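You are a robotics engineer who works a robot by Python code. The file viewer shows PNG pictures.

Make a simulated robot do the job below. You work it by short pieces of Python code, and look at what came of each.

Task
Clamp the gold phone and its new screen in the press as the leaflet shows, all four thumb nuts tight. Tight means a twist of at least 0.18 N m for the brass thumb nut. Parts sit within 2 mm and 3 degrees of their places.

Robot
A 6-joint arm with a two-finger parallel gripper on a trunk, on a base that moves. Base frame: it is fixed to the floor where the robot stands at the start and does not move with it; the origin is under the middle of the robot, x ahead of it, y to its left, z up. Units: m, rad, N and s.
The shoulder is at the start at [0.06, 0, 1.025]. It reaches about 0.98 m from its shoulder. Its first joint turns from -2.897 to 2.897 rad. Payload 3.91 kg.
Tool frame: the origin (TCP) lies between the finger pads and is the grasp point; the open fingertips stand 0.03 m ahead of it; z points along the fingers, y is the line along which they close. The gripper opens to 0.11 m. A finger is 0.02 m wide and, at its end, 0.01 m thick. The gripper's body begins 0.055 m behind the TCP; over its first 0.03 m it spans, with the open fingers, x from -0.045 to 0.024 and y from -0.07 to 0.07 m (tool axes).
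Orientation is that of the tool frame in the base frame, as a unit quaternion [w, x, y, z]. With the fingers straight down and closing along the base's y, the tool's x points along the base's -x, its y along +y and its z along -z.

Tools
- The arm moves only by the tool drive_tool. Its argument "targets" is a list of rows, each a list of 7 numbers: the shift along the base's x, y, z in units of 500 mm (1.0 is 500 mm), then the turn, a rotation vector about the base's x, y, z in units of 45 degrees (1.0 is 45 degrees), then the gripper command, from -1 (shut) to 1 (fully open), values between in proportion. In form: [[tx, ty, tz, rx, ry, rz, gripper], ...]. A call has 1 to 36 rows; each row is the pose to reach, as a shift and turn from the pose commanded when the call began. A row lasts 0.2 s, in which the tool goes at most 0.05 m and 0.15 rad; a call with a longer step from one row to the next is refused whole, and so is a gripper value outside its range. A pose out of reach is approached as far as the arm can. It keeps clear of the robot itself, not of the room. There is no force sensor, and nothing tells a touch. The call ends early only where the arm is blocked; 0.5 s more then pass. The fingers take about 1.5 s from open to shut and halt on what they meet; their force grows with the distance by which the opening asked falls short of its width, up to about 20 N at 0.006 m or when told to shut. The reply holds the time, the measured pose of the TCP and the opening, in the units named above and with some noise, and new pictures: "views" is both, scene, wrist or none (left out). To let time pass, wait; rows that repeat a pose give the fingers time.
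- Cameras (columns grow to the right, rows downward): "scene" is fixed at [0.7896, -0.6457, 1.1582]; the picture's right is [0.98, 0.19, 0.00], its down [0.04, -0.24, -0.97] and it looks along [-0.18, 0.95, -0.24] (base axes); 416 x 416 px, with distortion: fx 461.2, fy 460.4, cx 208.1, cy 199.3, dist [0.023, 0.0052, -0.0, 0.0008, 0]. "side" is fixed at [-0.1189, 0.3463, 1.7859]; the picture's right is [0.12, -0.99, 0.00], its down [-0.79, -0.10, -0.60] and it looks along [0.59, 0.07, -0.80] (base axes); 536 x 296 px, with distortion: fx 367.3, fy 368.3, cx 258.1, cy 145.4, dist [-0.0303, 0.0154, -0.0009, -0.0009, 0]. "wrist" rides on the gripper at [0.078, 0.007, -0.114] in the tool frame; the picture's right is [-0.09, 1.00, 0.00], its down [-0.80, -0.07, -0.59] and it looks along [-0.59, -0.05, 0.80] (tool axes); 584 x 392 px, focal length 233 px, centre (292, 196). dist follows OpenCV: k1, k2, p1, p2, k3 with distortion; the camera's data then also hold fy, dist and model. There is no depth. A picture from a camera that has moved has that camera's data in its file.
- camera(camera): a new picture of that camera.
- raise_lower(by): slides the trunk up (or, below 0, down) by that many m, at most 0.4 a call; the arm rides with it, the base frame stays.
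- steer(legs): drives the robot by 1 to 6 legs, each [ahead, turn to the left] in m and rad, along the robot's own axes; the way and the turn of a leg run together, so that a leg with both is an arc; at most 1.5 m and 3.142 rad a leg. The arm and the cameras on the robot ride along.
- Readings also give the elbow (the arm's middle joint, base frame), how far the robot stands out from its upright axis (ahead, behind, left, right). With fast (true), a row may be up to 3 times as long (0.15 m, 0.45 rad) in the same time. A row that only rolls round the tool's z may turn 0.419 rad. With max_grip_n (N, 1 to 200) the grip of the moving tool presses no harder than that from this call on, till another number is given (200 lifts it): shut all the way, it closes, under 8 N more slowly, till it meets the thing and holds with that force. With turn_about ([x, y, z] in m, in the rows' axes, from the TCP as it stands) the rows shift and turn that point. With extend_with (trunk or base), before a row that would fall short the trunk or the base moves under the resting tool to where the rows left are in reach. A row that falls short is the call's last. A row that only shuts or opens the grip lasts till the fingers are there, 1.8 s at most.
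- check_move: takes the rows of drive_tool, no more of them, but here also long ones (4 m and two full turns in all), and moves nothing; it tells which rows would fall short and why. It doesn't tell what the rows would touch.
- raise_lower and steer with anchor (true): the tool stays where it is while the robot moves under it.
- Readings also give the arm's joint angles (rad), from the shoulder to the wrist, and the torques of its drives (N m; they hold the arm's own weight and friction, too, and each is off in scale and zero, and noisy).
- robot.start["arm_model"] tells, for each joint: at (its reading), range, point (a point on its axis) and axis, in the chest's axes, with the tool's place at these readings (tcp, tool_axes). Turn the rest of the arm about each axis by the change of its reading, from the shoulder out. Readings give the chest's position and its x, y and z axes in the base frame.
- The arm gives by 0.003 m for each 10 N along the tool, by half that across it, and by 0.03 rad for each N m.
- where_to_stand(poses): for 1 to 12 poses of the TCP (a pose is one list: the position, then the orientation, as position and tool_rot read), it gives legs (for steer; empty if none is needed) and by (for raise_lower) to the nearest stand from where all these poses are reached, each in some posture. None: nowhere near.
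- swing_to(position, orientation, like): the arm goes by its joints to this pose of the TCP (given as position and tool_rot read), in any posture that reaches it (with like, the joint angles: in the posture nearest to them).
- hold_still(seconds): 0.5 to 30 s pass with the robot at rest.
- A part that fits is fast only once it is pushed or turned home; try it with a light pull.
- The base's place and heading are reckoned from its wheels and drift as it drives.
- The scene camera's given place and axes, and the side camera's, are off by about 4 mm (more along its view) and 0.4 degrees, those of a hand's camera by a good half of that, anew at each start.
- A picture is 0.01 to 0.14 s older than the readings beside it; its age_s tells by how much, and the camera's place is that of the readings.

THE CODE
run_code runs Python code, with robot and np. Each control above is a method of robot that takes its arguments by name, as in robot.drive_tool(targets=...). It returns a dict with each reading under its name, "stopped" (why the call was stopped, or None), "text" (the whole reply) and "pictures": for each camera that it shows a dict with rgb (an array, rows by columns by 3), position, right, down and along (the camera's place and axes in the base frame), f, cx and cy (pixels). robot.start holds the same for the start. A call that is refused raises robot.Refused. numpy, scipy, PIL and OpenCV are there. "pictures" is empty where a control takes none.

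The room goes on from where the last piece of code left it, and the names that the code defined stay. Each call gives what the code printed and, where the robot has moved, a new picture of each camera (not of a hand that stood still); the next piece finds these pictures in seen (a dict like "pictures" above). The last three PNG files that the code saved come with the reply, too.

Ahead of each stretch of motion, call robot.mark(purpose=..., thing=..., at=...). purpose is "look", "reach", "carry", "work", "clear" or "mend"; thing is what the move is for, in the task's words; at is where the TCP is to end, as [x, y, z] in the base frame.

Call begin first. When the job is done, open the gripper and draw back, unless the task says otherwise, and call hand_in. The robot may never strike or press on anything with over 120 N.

Request:
begin()

```text
The code runs in /workdir/runs/start0.
clock: 0.0
position: [0.4011, 0.0067, 1.061]
tool_rot: [0.0, 0.0, 1.0, 0.0]
opening: 0.1102
joint angles: [-0.021, -0.079, 0.0, 2.197, 0.0, 1.023, 0.021]
joint torques: [0.44, -11.7, 0.15, -10.49, 0.06, -0.03, 0.03]
elbow: [0.0673, 0.0006, 1.4266]
trunk travel left (down, up): [-0.45, 0.16]
robot x, y, heading: [-0.002, -0.0007, 0.0]
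stands out: [0.447, 0.26, 0.267, 0.263]
chest position: [0.0006, 0.0001, 1.0245]
chest axes: [[1.0, 0.0, 0.0], [0.0, 1.0, 0.0], [0.0, 0.0, 1.0]]
at 0 s; pictures: scene, wrist, side
```

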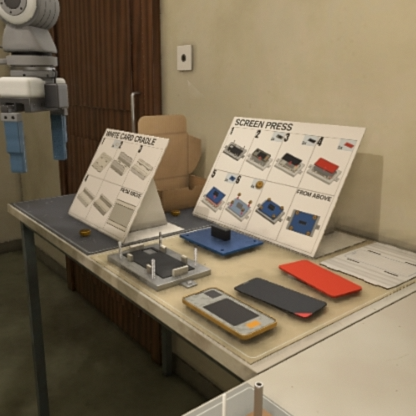

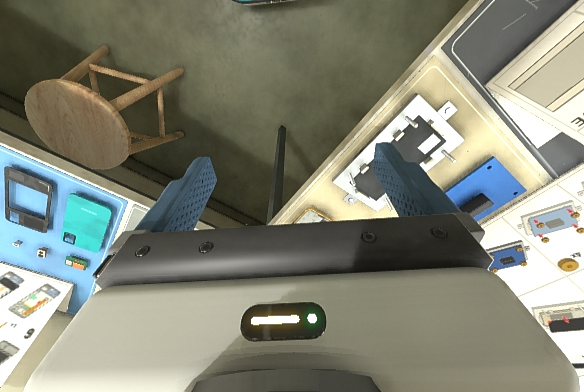

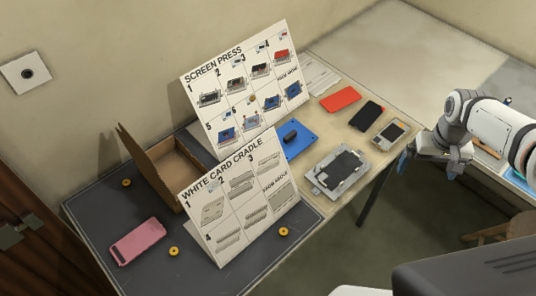

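```python
import numpy as np, cv2, os, json
from PIL import Image
print(robot.start.keys())
for k,v in robot.start.items():
    if k!='pictures': print(k, v)
for k,p in robot.start['pictures'].items():
    print(k, {a:(b if a!='rgb' else b.shape) for a,b in p.items()})
def crop(p, box, s, name, interp=cv2.INTER_CUBIC):
    im = p['rgb'] if isinstance(p,dict) else p
    x0,y0,x1,y1 = box
    c = im[y0:y1,x0:x1]
    c = cv2.resize(c,None,fx=s,fy=s,interpolation=interp)
    Image.fromarray(c).save(name)
P0=robot.start['pictures']
crop(P0['scene'],(180,105,380,275),6,'a.png')
crop(P0['side'],(170,10,330,170),6,'b.png')
crop(P0['scene'],(0,100,416,416),3,'c.png')
print(os.getcwd())
```

```text
dict_keys(['stopped', 'text', 'clock', 'position', 'tool_rot', 'opening', 'joint angles', 'joint torques', 'elbow', 'trunk travel left (down, up)', 'robot x, y, heading', 'stands out', 'chest position', 'chest axes', 'pictures', 'arm_model'])
stopped None
text clock: 0.0
position: [0.4011, 0.0067, 1.061]
tool_rot: [0.0, 0.0, 1.0, 0.0]
opening: 0.1102
joint angles: [-0.021, -0.079, 0.0, 2.197, 0.0, 1.023, 0.021]
joint torques: [0.44, -11.7, 0.15, -10.49, 0.06, -0.03, 0.03]
elbow: [0.0673, 0.0006, 1.4266]
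trunk travel left (down, up): [-0.45, 0.16]
robot x, y, heading: [-0.002, -0.0007, 0.0]
stands out: [0.447, 0.26, 0.267, 0.263]
chest position: [0.0006, 0.0001, 1.0245]
chest axes: [[1.0, 0.0, 0.0], [0.0, 1.0, 0.0], [0.0, 0.0, 1.0]]
clock 0.0
position [0.4011, 0.0067, 1.061]
tool_rot [0.0, 0.0, 1.0, 0.0]
opening 0.1102
joint angles [-0.021, -0.079, 0.0, 2.197, 0.0, 1.023, 0.021]
joint torques [0.44, -11.7, 0.15, -10.49, 0.06, -0.03, 0.03]
elbow [0.0673, 0.0006, 1.4266]
trunk travel left (down, up) [-0.45, 0.16]
robot x, y, heading [-0.002, -0.0007, 0.0]
stands out [0.447, 0.26, 0.267, 0.263]
chest position [0.0006, 0.0001, 1.0245]
chest axes [[1.0, 0.0, 0.0], [0.0, 1.0, 0.0], [0.0, 0.0, 1.0]]
arm_model {'at': [-0.02112, -0.07889, 0.0, 2.19772, 0.0, 1.02259, 0.02094], 'range': [[-2.86234, 2.86234], [-1.46608, 2.05949], [0.0, 0.0], [0.03491, 2.56563], [-2.86234, 2.86234], [-2.00713, 2.00713], [-3.00197, 3.00197]], 'point': [[0.06, 0.0, -0.1598], [0.06, 0.0, 0.0002], [0.0505, -0.0002, 0.1198], [0.0661, 0.0001, 0.4019], [0.1868, 0.0026, 0.3725], [0.4015, 0.0072, 0.2414], [0.4015, 0.0072, 0.1714]], 'axis': [[0.0, 0.0, -1.0], [-0.0211, 0.9998, 0.0], [0.0, 0.0, 0.0], [-0.0211, 0.9998, 0.0], [0.8534, 0.018, -0.521], [-0.0211, 0.9998, 0.0], [0.0001, 0.0, -1.0]], 'slides': [False, False, False, False, False, False, False], 'tcp': [0.4015, 0.0072, 0.0364], 'tool_axes': [[-1.0, -0.0001, -0.0001], [-0.0001, 1.0, 0.0], [0.0001, 0.0, -1.0]]}
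scene {'position': array([ 0.7896, -0.6457,  1.1582]), 'right': array([0.9825, 0.1865, 0.    ]), 'down': array([ 0.0448, -0.236 , -0.9707]), 'along': array([-0.181 ,  0.9537, -0.2402]), 'f': 461.2, 'cx': 208.1, 'cy': 199.3, 'fy': 460.4, 'dist': array([ 0.023 ,  0.0052, -0.    ,  0.0008,  0.    ]), 'model': 'radial', 'age_s': 0.138, 'rgb': (416, 416, 3)}
wrist {'position': array([0.3254, 0.0136, 1.1762]), 'right': array([ 8.89e-02,  9.96e-01, -9.00e-04]), 'down': array([ 0.801 , -0.0709,  0.5945]), 'along': array([ 0.5921, -0.0536, -0.8041]), 'f': 233.1, 'cx': 292.0, 'cy': 196.0, 'age_s': 0.127, 'rgb': (392, 584, 3)}
side {'position': array([-0.1189,  0.3463,  1.7859]), 'right': array([ 0.1222, -0.9925,  0.    ]), 'down': array([-0.7947, -0.0978, -0.599 ]), 'along': array([ 0.5945,  0.0732, -0.8007]), 'f': 367.3, 'cx': 258.1, 'cy': 145.4, 'fy': 368.3, 'dist': array([-0.0303,  0.0154, -0.0009, -0.0009,  0.    ]), 'model': 'radial', 'age_s': 0.128, 'rgb': (296, 536, 3)}
/workdir/runs/start0
at 0 s; pictures: a.png, b.png, c.png
```

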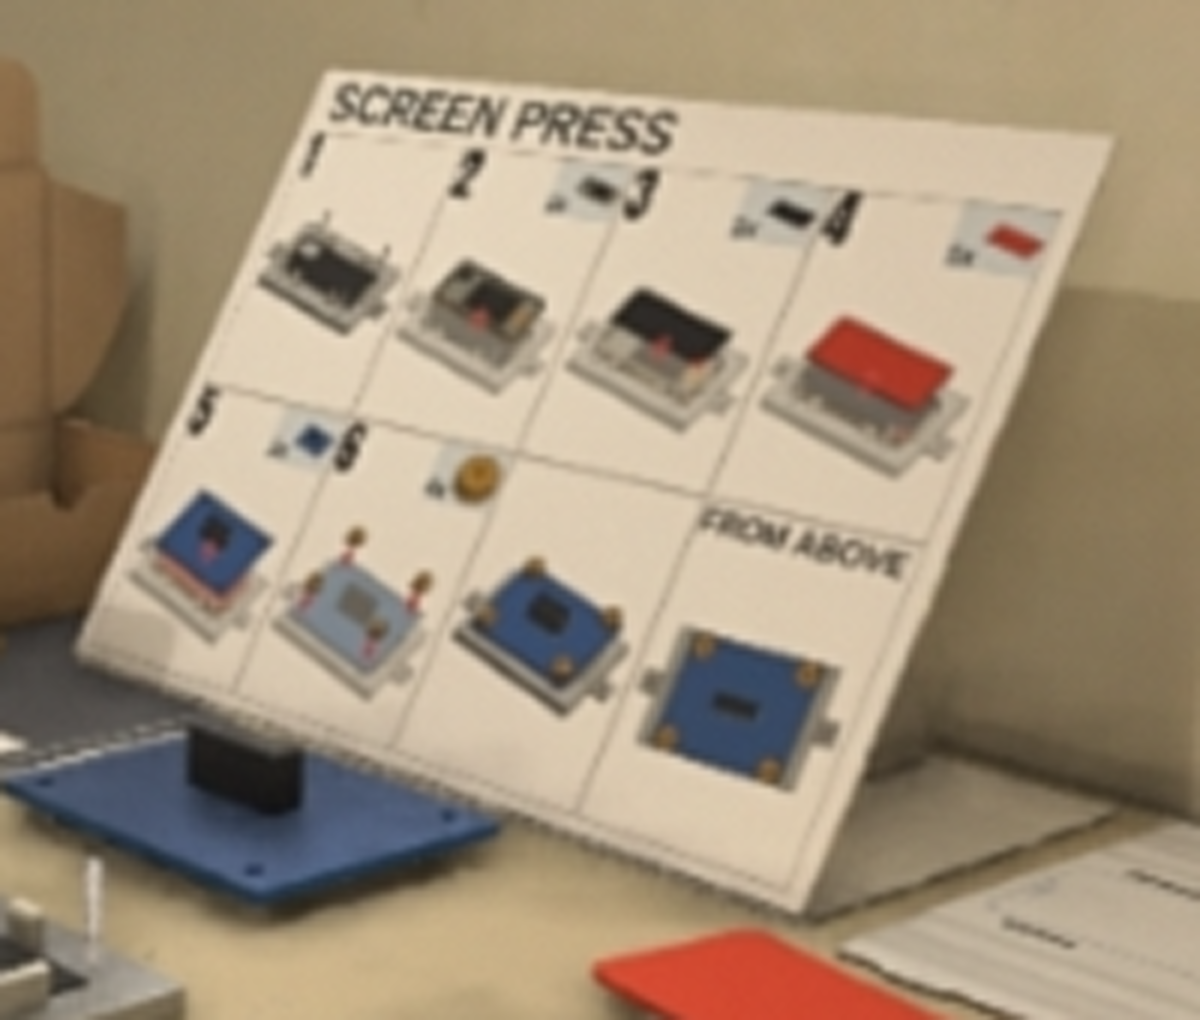

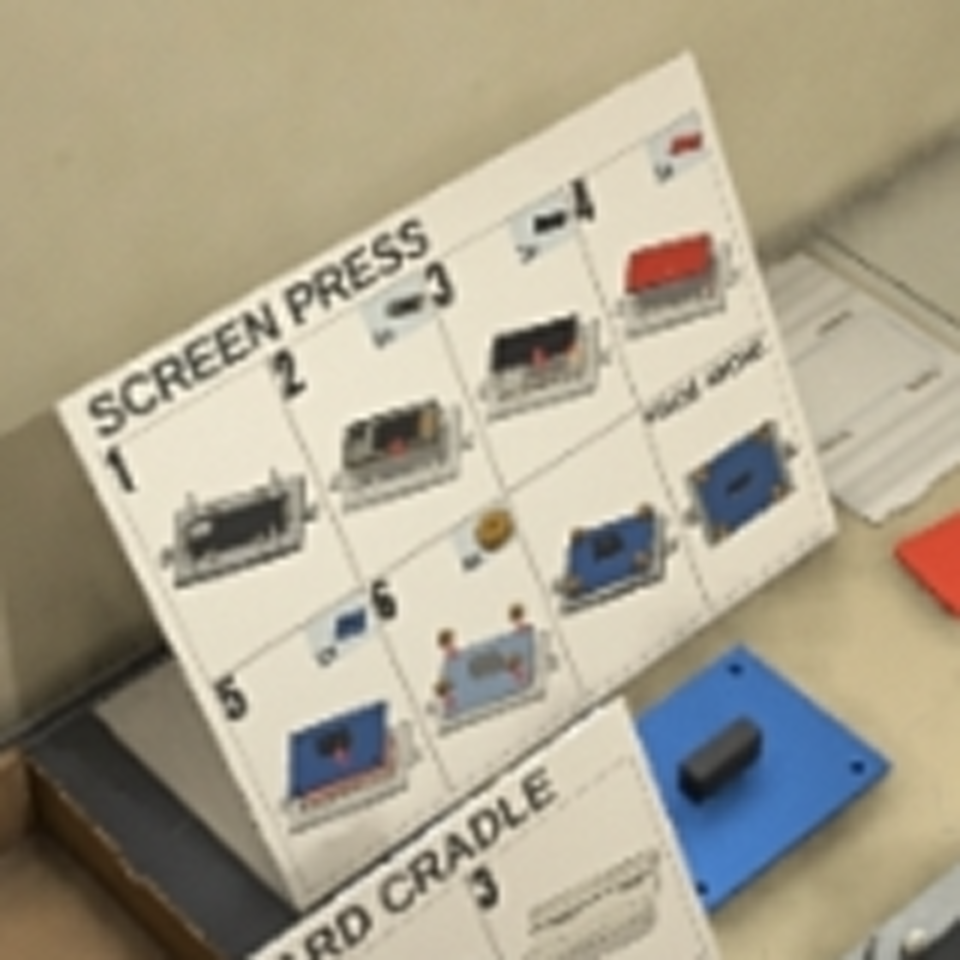

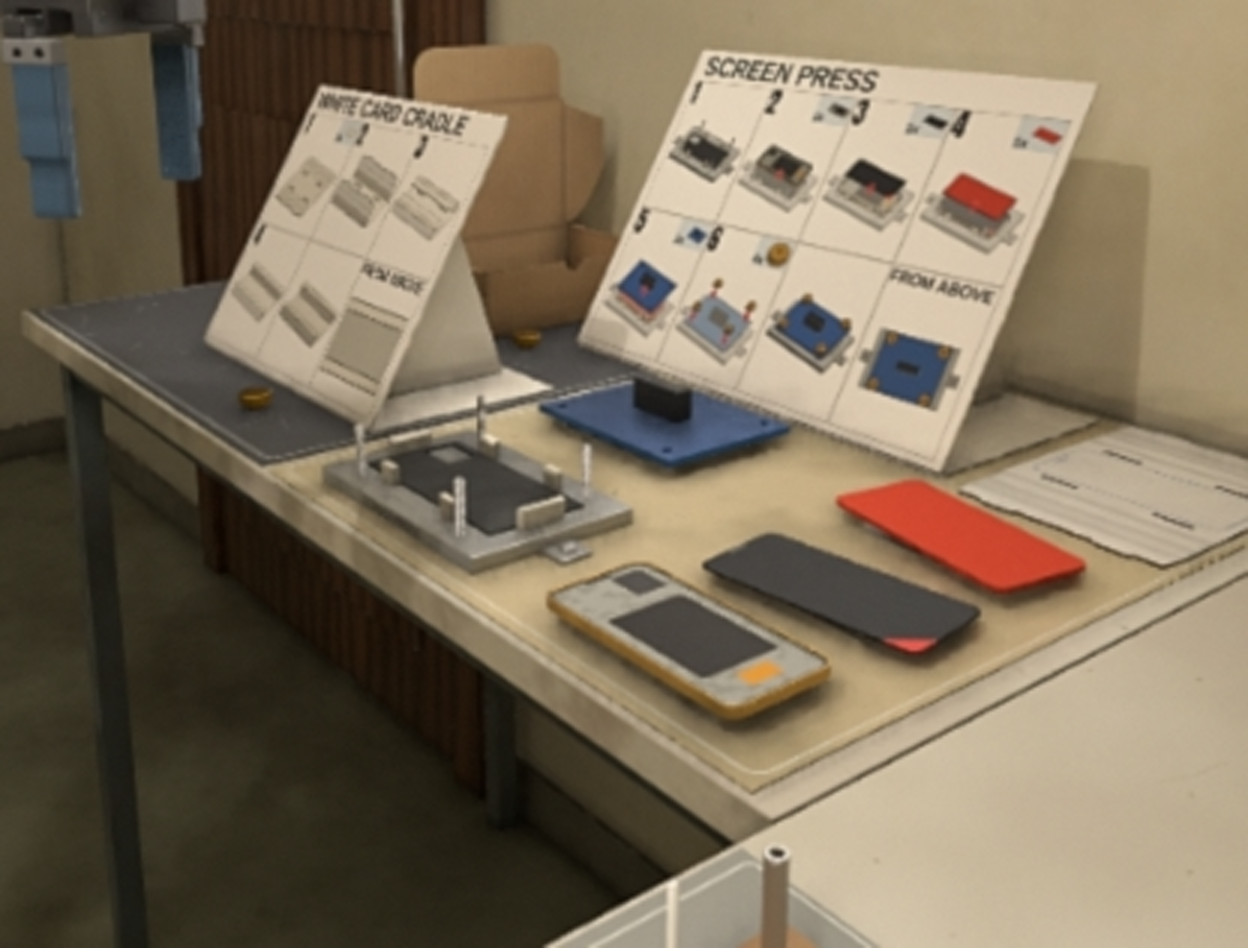

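```python
def grab(cam,n=6):
    ps=[robot.camera(camera=cam)['pictures'][cam] for i in range(n)]
    p=dict(ps[-1]); p['rgb']=np.clip(np.mean([q['rgb'].astype(float) for q in ps],0)+.5,0,255).astype(np.uint8)
    return p
S0=grab('scene',8); D0=grab('side',8); W0=grab('wrist',8)
crop(D0,(40,60,440,296),3.5,'a.png')
crop(W0,(290,0,584,392),3.5,'b.png')
crop(S0,(90,200,380,360),5,'c.png')
print(robot.camera(camera='scene')['text'])
```

```text
taken
at 0 s; pictures: a.png, b.png, c.png
```

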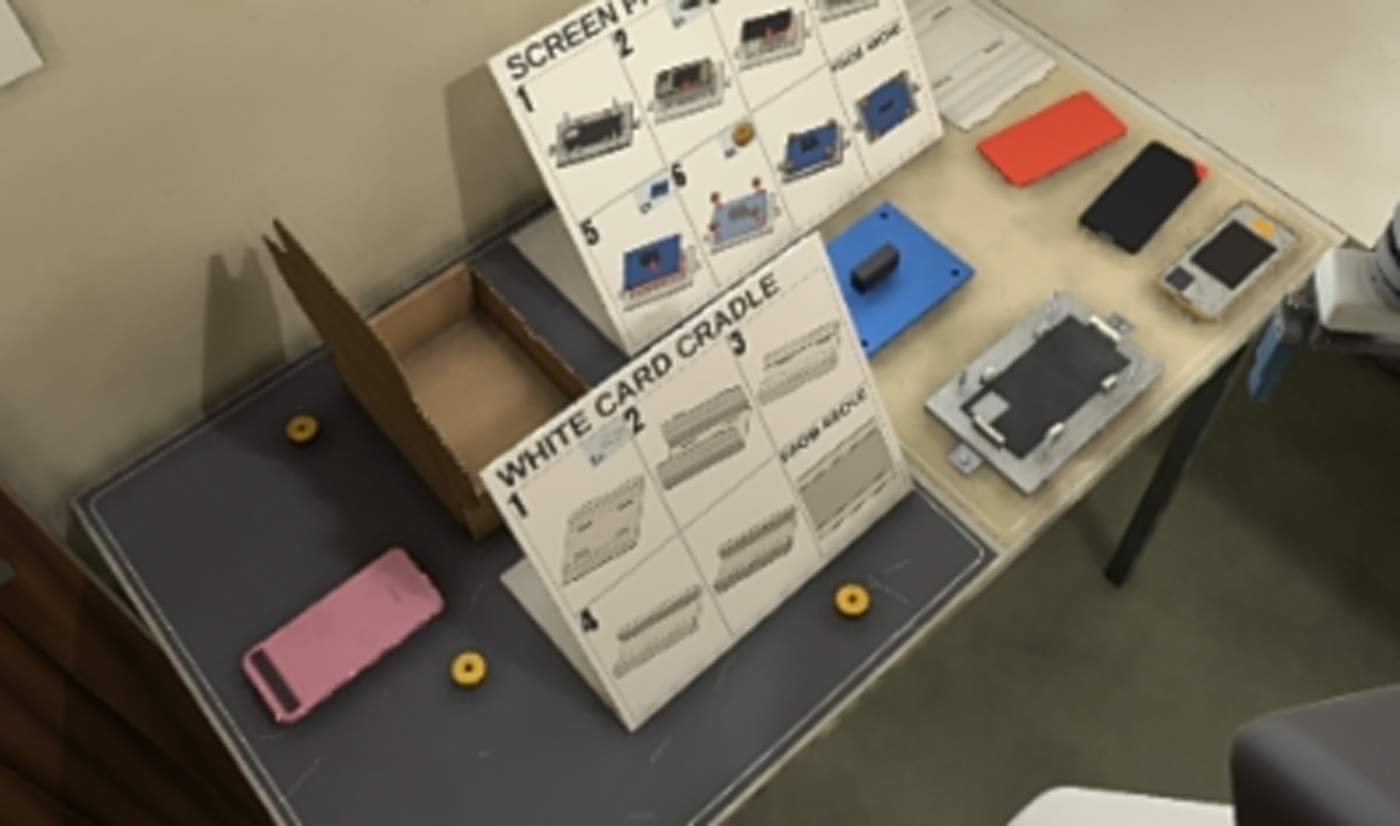

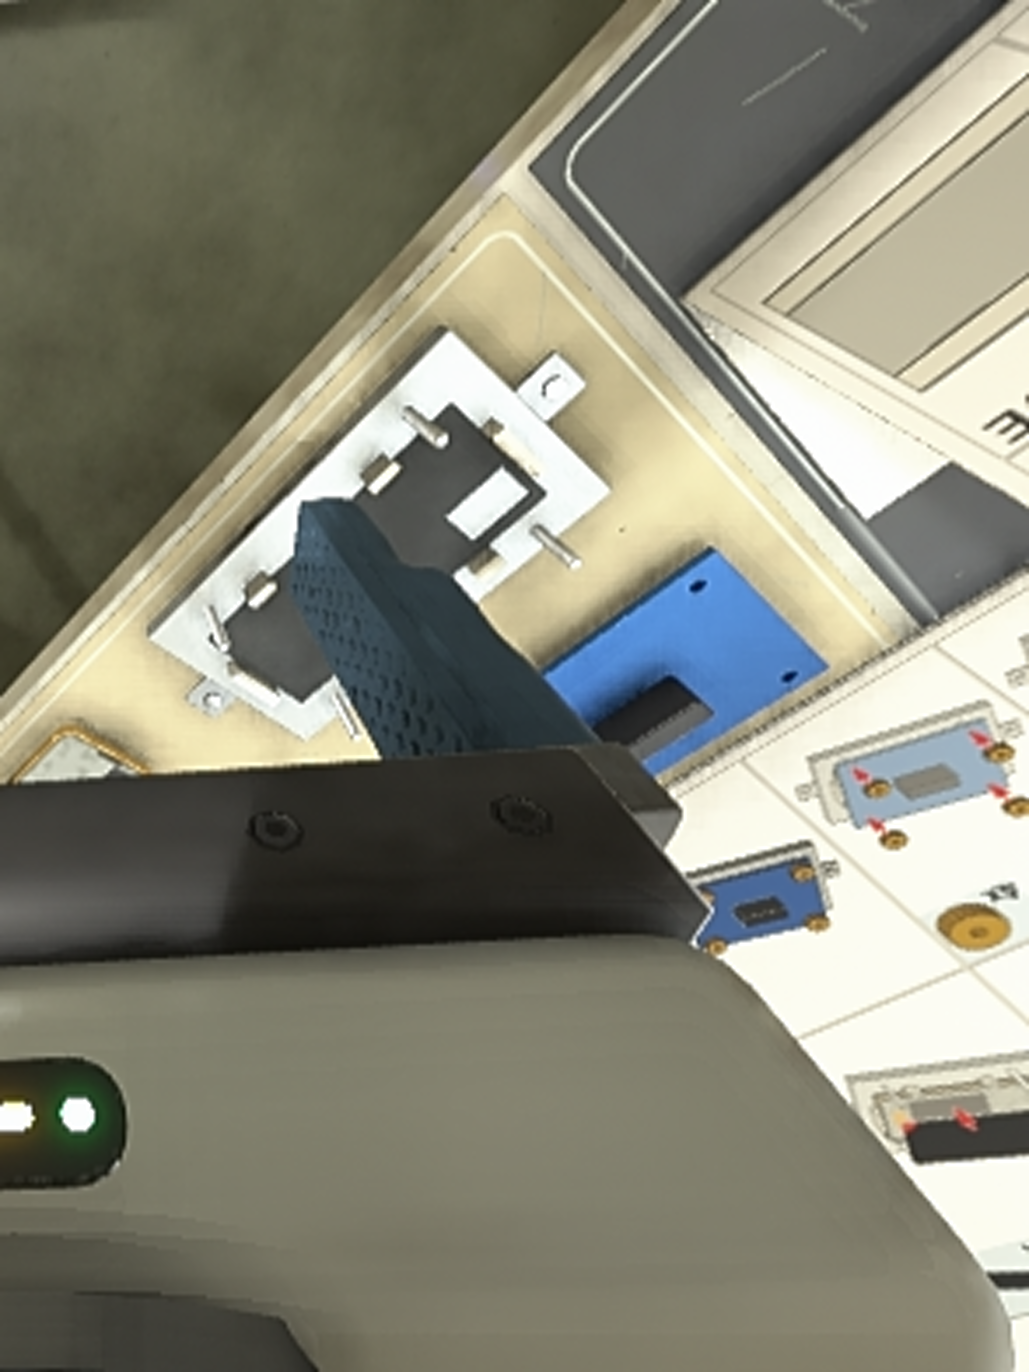

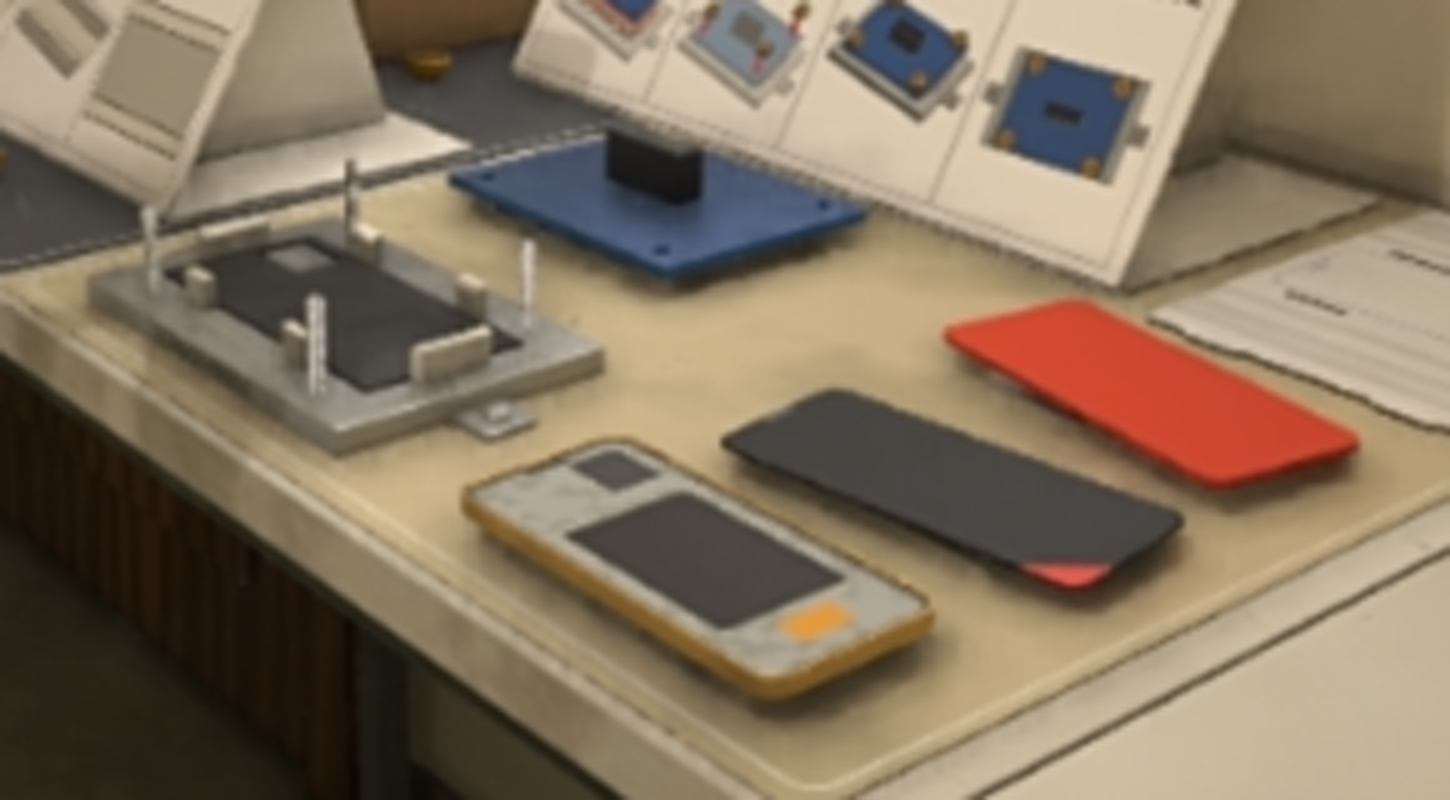

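```python
from scipy.spatial.transform import Rotation as Rot
from scipy.optimize import least_squares
np.set_printoptions(precision=4,suppress=True,linewidth=160)
def KD(p):
    K=np.array([[p['f'],0,p['cx']],[0,p.get('fy',p['f']),p['cy']],[0,0,1.]])
    return K,np.array(p.get('dist',np.zeros(5)),float)
def RC(p):
    R=np.array([p['right'],p['down'],p['along']],float)
    u,s,vt=np.linalg.svd(R); return u@vt
def proj(p,X):
    X=np.atleast_2d(np.array(X,float)); K,d=KD(p)
    c=(X-np.array(p['position']))@RC(p).T
    x=c[:,0]/c[:,2]; y=c[:,1]/c[:,2]; r2=x*x+y*y
    k=1+d[0]*r2+d[1]*r2**2+d[4]*r2**3
    xd=x*k+2*d[2]*x*y+d[3]*(r2+2*x*x); yd=y*k+d[2]*(r2+2*y*y)+2*d[3]*x*y
    return np.stack([K[0,0]*xd+K[0,2],K[1,1]*yd+K[1,2]],1)
def ray(p,uv):
    K,d=KD(p)
    n=cv2.undistortPoints(np.array(uv,float).reshape(-1,1,2),K,d).reshape(-1,2)
    v=np.c_[n,np.ones(len(n))]@RC(p)
    return v/np.linalg.norm(v,axis=1,keepdims=True)
def onz(p,uv,z):
    v=ray(p,uv); o=np.array(p['position'])
    return o+v*((z-o[2])/v[:,2])[:,None]
def tri(obs):
    A=np.zeros((3,3)); b=np.zeros(3)
    for p,uv in obs:
        v=ray(p,uv)[0]; M=np.eye(3)-np.outer(v,v); A+=M; b+=M@np.array(p['position'])
    X=np.linalg.solve(A,b)
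    return X,[np.round(proj(p,X)[0]-np.array(uv),1) for p,uv in obs]
def gcrop(p,box,s,name,step=10,pts=None,lines=None,gamma=1):
    im=p['rgb'] if isinstance(p,dict) else p
    x0,y0,x1,y1=box
    c=cv2.resize(im[y0:y1,x0:x1],None,fx=s,fy=s,interpolation=cv2.INTER_CUBIC).copy()
    if gamma!=1: c=(255*(c/255.)**gamma).astype(np.uint8)
    T=lambda u,v:(int(round((u-x0+.5)*s-.5)),int(round((v-y0+.5)*s-.5)))
    if step:
        for u in range((x0//step+1)*step,x1,step):
            a=T(u,y0)[0]; cv2.line(c,(a,0),(a,8),(0,255,255),1); cv2.putText(c,str(u),(a-12,20),0,.38,(0,255,255),1)
        for v in range((y0//step+1)*step,y1,step):
            a=T(x0,v)[1]; cv2.line(c,(0,a),(8,a),(0,255,255),1); cv2.putText(c,str(v),(10,a+4),0,.38,(0,255,255),1)
    if pts is not None:
        for u,v in pts: cv2.drawMarker(c,T(u,v),(255,0,255),cv2.MARKER_CROSS,9,1)
    if lines is not None:
        for L in lines:
            cv2.polylines(c,[np.array([T(u,v) for u,v in L],np.int32)],False,(0,255,0),1,cv2.LINE_AA)
    Image.fromarray(c).save(name)
def unc(box,s,*xy):
    a=np.array(xy,float).reshape(-1,2); return (a+.5)/s-.5+np.array(box[:2])
gcrop(S0,(100,215,270,305),8,'a.png')
gcrop(D0,(270,75,420,210),8,'b.png')
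gcrop(W0,(320,80,540,230),6,'c.png')
```

```text
at 0 s; pictures: a.png, b.png, c.png
```

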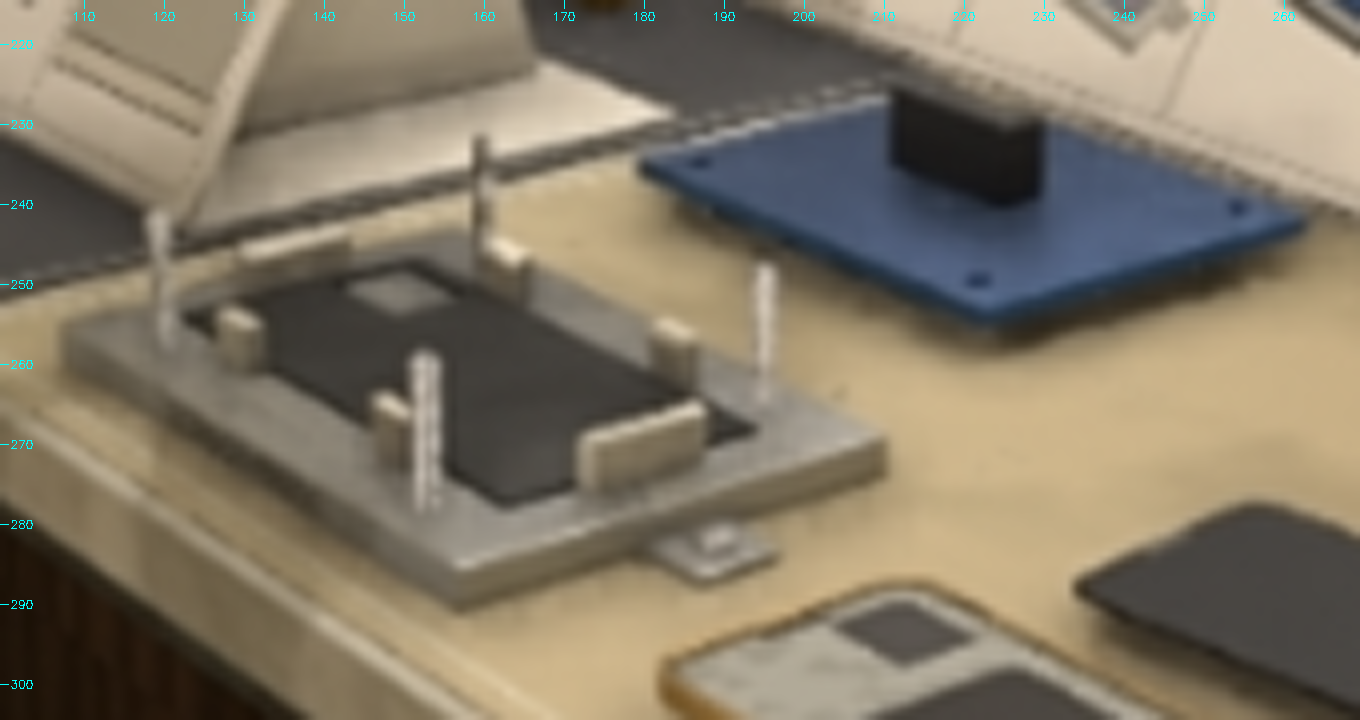

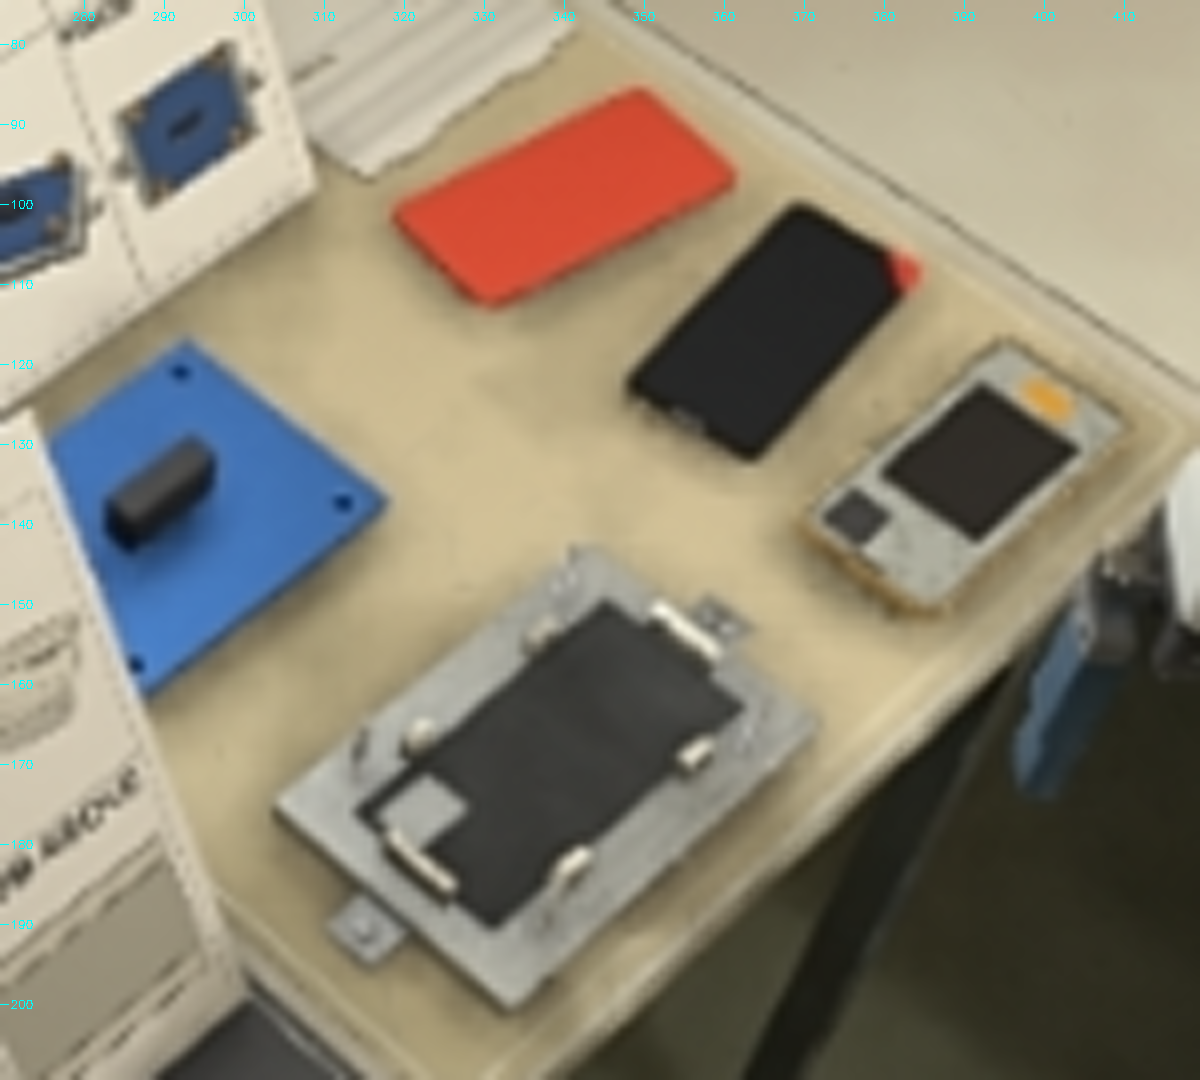

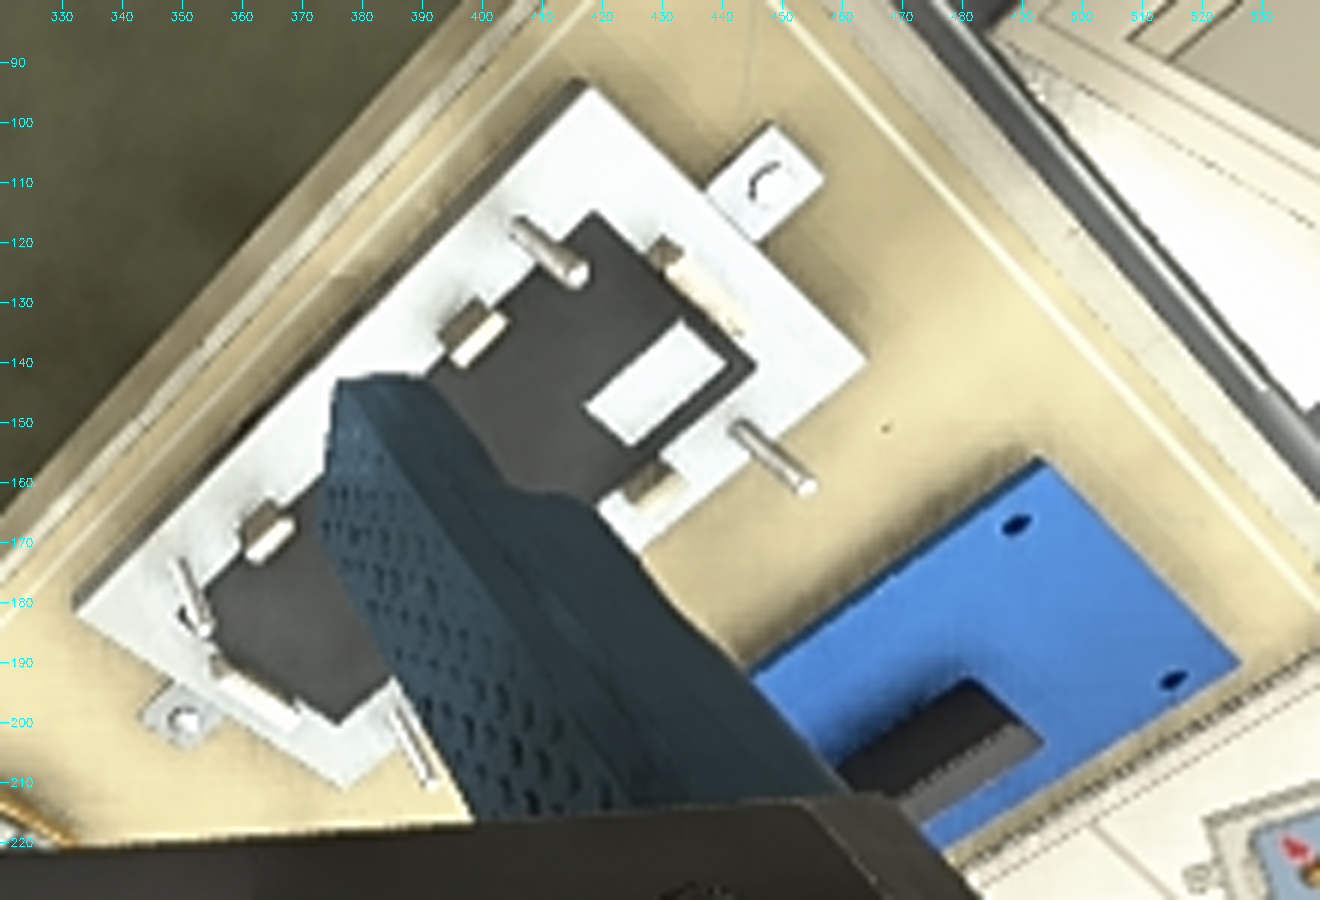

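```python
bs,bd,bw=(100,215,270,305),(270,75,420,210),(320,80,540,230)
s=lambda x,y:(S0,unc(bs,8,x,y)[0]); d=lambda x,y:(D0,unc(bd,8,x,y)[0]); w=lambda x,y:(W0,unc(bw,6,x,y)[0])
OB={'A':[s(62,328),d(513,1003),w(592,88)],'B':[s(458,568),d(820,720),w(76,610)],'C':[s(885,437),d(582,545),w(345,790)],'D':[d(275,805),w(868,360)],
'mA':[s(180,317),d(494,929),w(594,211)],'mB':[s(510,508),d(744,708)],'mC':[s(760,429),d(605,599),w(338,725)],'mD':[s(412,259),d(354,812),w(757,367)],
'sAtop':[s(158,212),w(576,272)],'sBtop':[s(426,353),w(203,630)],'sCtop':[s(766,265),w(431,780)],'sDtop':[s(480,138),w(806,485)],
'sAbot':[s(167,345),w(520,224)],'sBbot':[s(428,510),w(181,562)],'sCbot':[s(764,400),w(397,712)],'sDbot':[s(481,262),w(738,428)],
'hA':[s(700,162),d(136,665),w(1016,524)],'hB':[s(978,279),d(343,503)],'hC':[s(1238,207),d(181,372)],
'pA':[s(640,160),w(1043,461)],'pB':[s(988,315),d(388,500)],'pC':[s(1307,220),d(186,340)],
'screwR':[s(716,535),d(720,620),w(184,718)],'screwL':[d(366,928),w(772,185)]}
X={}
for k,o in OB.items():
    X[k],r=tri(o); print(k,X[k],r)
for a,b in [('A','B'),('B','C'),('C','D'),('D','A'),('mA','mB'),('mB','mC'),('mC','mD'),('mD','mA'),('sAtop','sBtop'),('sBtop','sCtop'),('sCtop','sDtop'),('sDtop','sAtop'),('hA','hB'),('hB','hC')]:
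    v=X[b]-X[a]; print(a,b,np.linalg.norm(v[:2]).round(4),np.degrees(np.arctan2(v[1],v[0])).round(1))
gcrop(S0,(175,252,370,345),7,'a.png')
gcrop(D0,(90,160,320,290),6,'b.png')
gcrop(S0,(60,190,200,250),8,'c.png')
```

```text
A [0.4233 0.1869 0.8209] [array([ 0.5, -0.2]), array([0.3, 0.6]), array([0.4, 0.6])]
B [0.5639 0.0664 0.8201] [array([0.1, 0. ]), array([0.1, 0.8]), array([0.4, 1.4])]
C [0.6421 0.1578 0.8192] [array([0.5, 0.1]), array([0.4, 0.5]), array([0.8, 0.3])]
D [0.5023 0.2792 0.8169] [array([0. , 0.3]), array([0.1, 0.6])]
mA [0.4525 0.1939 0.8229] [array([ 0.5, -0. ]), array([0.5, 0.7]), array([0.9, 0.6])]
mB [0.5673 0.0966 0.8218] [array([ 0.3, -0.2]), array([0.1, 0.2])]
mC [0.6129 0.1503 0.822 ] [array([0.2, 0.1]), array([0.2, 0.6]), array([0.5, 0.8])]
mD [0.498  0.2474 0.8227] [array([ 0.9, -0. ]), array([0.6, 0.7]), array([1.2, 0.1])]
sAtop [0.4539 0.1747 0.8573] [array([-0.3,  0.3]), array([0.3, 0.5])]
sBtop [0.5476 0.0957 0.8567] [array([-0.5,  0.4]), array([0.4, 0.6])]
sCtop [0.6093 0.1677 0.8555] [array([-0.6,  0.6]), array([0.5, 0.8])]
sDtop [0.5156 0.2456 0.8574] [array([-0.3,  0.3]), array([0.4, 0.5])]
sAbot [0.4542 0.1757 0.8219] [array([-0.3,  0.2]), array([0.3, 0.4])]
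sBbot [0.5474 0.0965 0.8193] [array([-0.1,  0.1]), array([0.1, 0.1])]
sCbot [0.6088 0.1681 0.8214] [array([-0.3,  0.4]), array([0.3, 0.4])]
sDbot [0.5155 0.2455 0.8234] [array([-0.1,  0.1]), array([0.1, 0.2])]
hA [0.5551 0.3365 0.8237] [array([0.5, 0.3]), array([0.4, 0.8]), array([1.5, 1. ])]
hB [0.6484 0.2584 0.8241] [array([ 0.5, -0.4]), array([0.1, 0.4])]
hC [0.7104 0.33   0.8243] [array([ 0.7, -0.6]), array([0.1, 0.6])]
pA [0.5352 0.3352 0.8227] [array([-0.5,  0.6]), array([0.7, 0.9])]
pB [0.6541 0.2396 0.8216] [array([ 0.6, -0.4]), array([0.1, 0.4])]
pC [0.7299 0.3289 0.8225] [array([ 0.8, -0.7]), array([0.1, 0.7])]
screwR [0.6124 0.1028 0.8153] [array([-0.2,  0.3]), array([0.1, 0.7]), array([0.5, 1.4])]
screwL [0.4538 0.2417 0.8129] [array([0.1, 0.4]), array([0.2, 0.9])]
A B 0.1852 -40.6
B C 0.1203 49.5
C D 0.1852 139.0
D A 0.1214 -130.6
mA mB 0.1505 -40.3
mB mC 0.0704 49.7
mC mD 0.1504 139.8
mD mA 0.0702 -130.4
sAtop sBtop 0.1225 -40.2
sBtop sCtop 0.0948 49.4
sCtop sDtop 0.1218 140.3
sDtop sAtop 0.094 -131.1
hA hB 0.1216 -39.9
hB hC 0.0947 49.1
at 0 s; pictures: a.png, b.png, c.png
```

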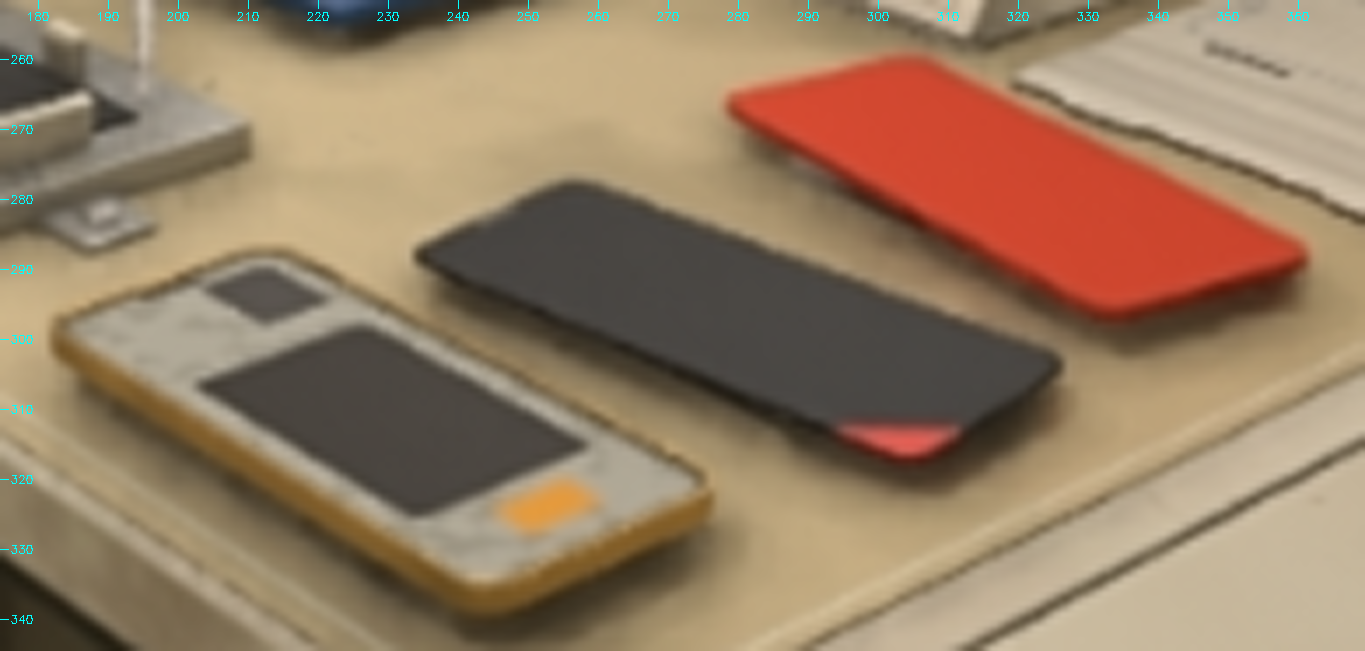

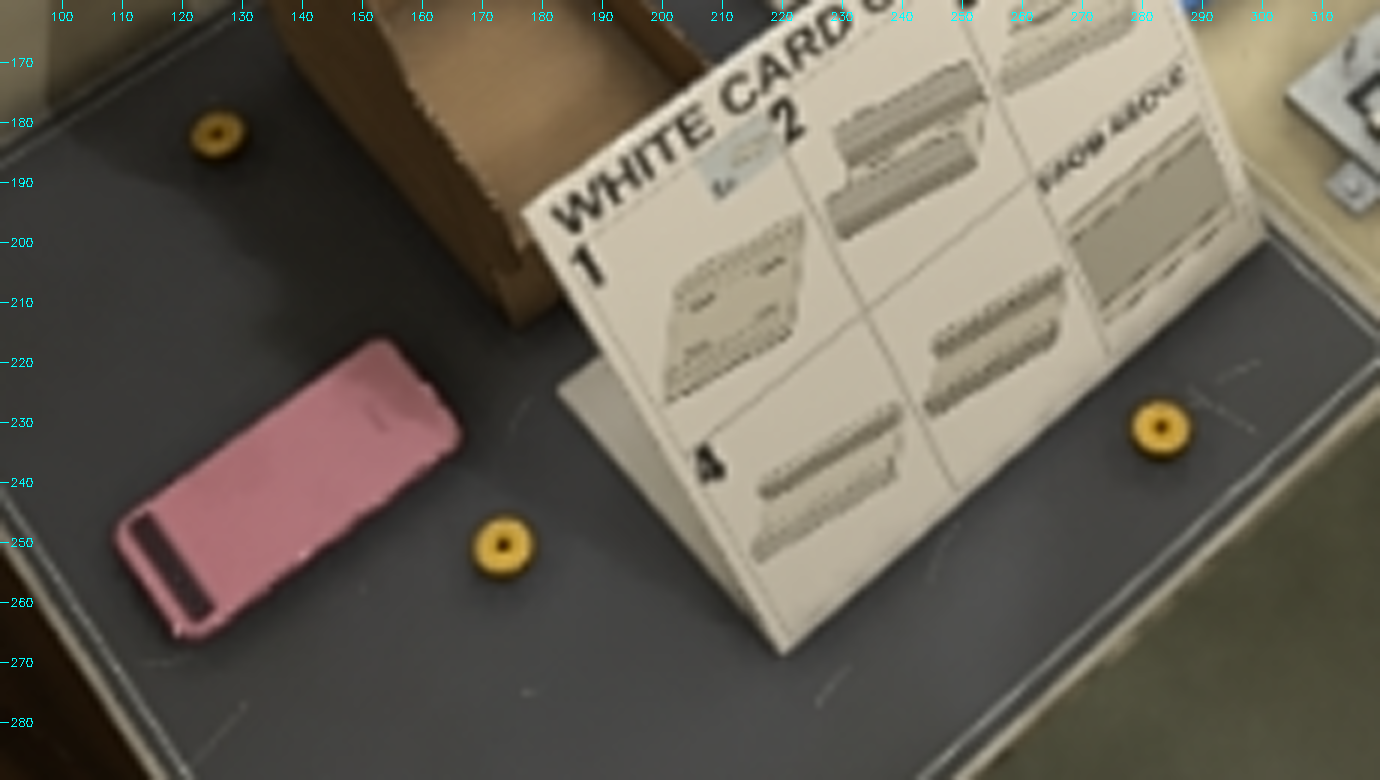

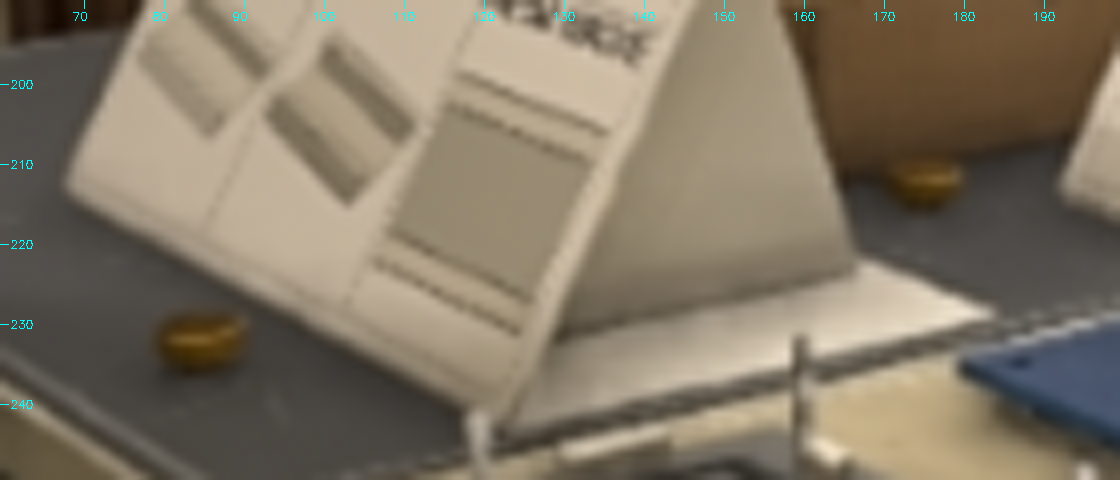

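```python
s2=lambda x,y:(S0,unc((175,252),7,x,y)[0]); d2=lambda x,y:(D0,unc((90,160),6,x,y)[0]); s3=lambda x,y:(S0,unc((60,190),8,x,y)[0])
OB2={'batA':[s2(196,385),d(978,542)],'batB':[s2(417,518),d(1080,450)],'batC':[s2(591,444),d(981,382)],'batD':[s2(360,322),d(880,473)],
'orange':[s2(548,506),d(1047,400)],'camsq':[s2(265,294),d(855,517)],
'phA':[s2(42,325),d(933,615)],'phB':[s2(484,598),d(1132,425)],'phC':[s2(722,484),d(1005,333)],'phD':[s2(270,241),d(800,525)],
'scA':[s2(405,254),d(752,468)],'scB':[s2(910,465),d(928,272)],'scC':[s2(1072,360),d(797,196)],'scD':[s2(571,173),d(620,387)],
'rA':[s2(715,100),d(487,314)],'rB':[s2(1110,318),d(742,180)],'rC':[s2(1320,252),d(643,82)],'rD':[s2(912,50),d(387,212)],
'n1':[s3(201,325),d2(1161,427)],
'cr_bl':[s3(66,185),d2(783,655)],'cr_br':[s3(490,430),d2(1268,228)],
'cr_tl':[(S0,(107,128.5)),d2(521,207)],'cr_tr':[(S0,(168.5,138.5)),(D0,(273.5,126))],
'lf_tl':[(S0,(234.5,116.5)),(D0,(179,76.5))],'lf_tr':[(S0,(365.5,127.5)),(D0,(284.5,18))],'lf_br':[(S0,(313.5,256.5)),(D0,(309,98))],'lf_bl':[(S0,(192.5,213.5)),(D0,(219,161))],
'tb_near':[(S0,(7.5,204.5)),(D0,(130,310))],
'matc':[(S0,(251,364)),(D0,(420,129))],
}
for k,o in OB2.items():
    X[k],r=tri(o); print(k,X[k],r)
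for pre in ['bat','ph','sc','r']:
  for a,b in ['AB','BC','CD','DA']:
    v=X[pre+b]-X[pre+a]; print(pre,a,b,np.linalg.norm(v[:2]).round(4),np.degrees(np.arctan2(v[1],v[0])).round(1))
  print(pre,np.mean([X[pre+a] for a in 'ABCD'],0))
for z in (0.822,):
    print('n2',onz(D0,d2(503,545)[1],z),'n3',onz(D0,d2(217,133)[1],z),'n4',onz(S0,s3(926,170)[1],z))
print('table', onz(D0,[(62,205),(120,296),(245,296),(325,222),(424,127),(300,52)],0.808))
print('box', onz(D0,[(176,213),(174,146)],0.81))
print('mat',onz(W0,[(434,55),(441,46)],0.81))
```

```text
batA [ 0.6598 -0.003   0.8248] [array([ 0.6, -0.4]), array([0.1, 0.3])]
batB [ 0.7154 -0.051   0.8244] [array([ 0.5, -0.4]), array([0.1, 0.3])]
batC [ 0.748  -0.0126  0.8245] [array([ 0.7, -0.5]), array([0.1, 0.4])]
batD [0.6911 0.0348 0.8251] [array([ 0.7, -0.5]), array([0.1, 0.4])]
orange [ 0.7414 -0.0401  0.8242] [array([ 0.7, -0.5]), array([0.1, 0.4])]
camsq [0.6667 0.0466 0.8244] [array([ 0.7, -0.5]), array([0.1, 0.4])]
phA [0.6193 0.0188 0.8252] [array([ 0.7, -0.4]), array([0.1, 0.4])]
phB [ 0.7325 -0.0755  0.8229] [array([ 1. , -0.7]), array([0.2, 0.5])]
phC [ 0.7765 -0.0255  0.8252] [array([ 0.9, -0.7]), array([0.1, 0.5])]
phD [0.6617 0.0705 0.8253] [array([-0.4,  0.3]), array([-0.1, -0.2])]
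scA [0.6939 0.0866 0.8183] [array([ 0.3, -0.2]), array([0.1, 0.2])]
scB [0.8153 0.0027 0.8186] [array([ 0.8, -0.6]), array([0.1, 0.4])]
scC [0.8528 0.0587 0.8199] [array([ 1.1, -0.9]), array([0.1, 0.6])]
scD [0.7303 0.1415 0.8197] [array([ 0.5, -0.4]), array([0.1, 0.3])]
rA [0.765  0.1989 0.82  ] [array([ 0.5, -0.4]), array([0.1, 0.3])]
rB [0.8622 0.083  0.8189] [array([ 0.6, -0.5]), array([0. , 0.4])]
rC [0.9158 0.127  0.8217] [array([ 1.2, -1.1]), array([0.1, 0.7])]
rD [0.8189 0.2442 0.8217] [array([ 0.6, -0.5]), array([0.1, 0.4])]
n1 [0.3078 0.328  0.8242] [array([ 0.5, -0.2]), array([0.2, 0.4])]
cr_bl [0.1839 0.4841 0.8181] [array([ 0.4, -0.2]), array([0.2, 0.4])]
cr_br [0.419  0.2821 0.8163] [array([ 2. , -1.1]), array([0.7, 1.6])]
cr_tl [0.2697 0.5831 1.0414] [array([ 0.6, -0.4]), array([0.2, 0.9])]
cr_tr [0.5025 0.3817 1.0398] [array([ 0.2, -0.2]), array([0. , 0.3])]
lf_tl [0.6187 0.6609 1.0745] [array([ 0.6, -0.6]), array([0.1, 0.8])]
lf_tr [0.9343 0.3889 1.0725] [array([ 0.8, -1. ]), array([-0.1,  0.8])]
lf_br [0.8368 0.2764 0.8153] [array([ 0.5, -0.4]), array([0. , 0.4])]
lf_bl [0.521  0.5502 0.8163] [array([ 0.8, -0.6]), array([0.2, 0.8])]
tb_near [-0.0079  0.6267  0.8313] [array([ 24.8, -11.2]), array([14.8, 30.8])]
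matc [ 0.7458 -0.1129  0.8066] [array([ 0.5, -0.4]), array([0.1, 0.2])]
bat A B 0.0734 -40.8
bat B C 0.0503 49.6
bat C D 0.074 140.2
bat D A 0.0491 -129.6
bat [ 0.7035 -0.008   0.8247]
ph A B 0.1473 -39.8
ph B C 0.0666 48.7
ph C D 0.1496 140.1
ph D A 0.0668 -129.3
ph [ 0.6975 -0.0029  0.8247]
sc A B 0.1476 -34.6
sc B C 0.0674 56.2
sc C D 0.1479 146.0
sc D A 0.0659 -123.6
sc [0.7731 0.0724 0.8191]
r A B 0.1512 -50.0
r B C 0.0693 39.3
r C D 0.1521 129.6
r D A 0.0705 -139.9
r [0.8405 0.1633 0.8206]
n2 [[0.2168 0.6187 0.822 ]] n3 [[0.4095 0.8195 0.822 ]] n4 [[0.4721 0.5422 0.822 ]]
table [[ 0.3154  0.9892  0.808 ]
 [ 0.0868  0.7278  0.808 ]
 [ 0.127   0.4102  0.808 ]
 [ 0.3575  0.2105  0.808 ]
 [ 0.7564 -0.1273  0.808 ]
 [ 1.103   0.323   0.808 ]]
box [[0.332  0.6436 0.81  ]
 [0.5691 0.7121 0.81  ]]
mat [[0.3763 0.2011 0.81  ]
 [0.3666 0.2075 0.81  ]]
at 0 s; pictures: none, as the robot has not moved
```

```python
gcrop(S0,(100,100,240,230),8,'a.png',gamma=.7)
gcrop(D0,(50,105,240,230),7,'b.png',gamma=.6)
gcrop(S0,(0,0,110,185),6,'c.png',gamma=.7)
```

```text
at 0 s; pictures: a.png, b.png, c.png
```

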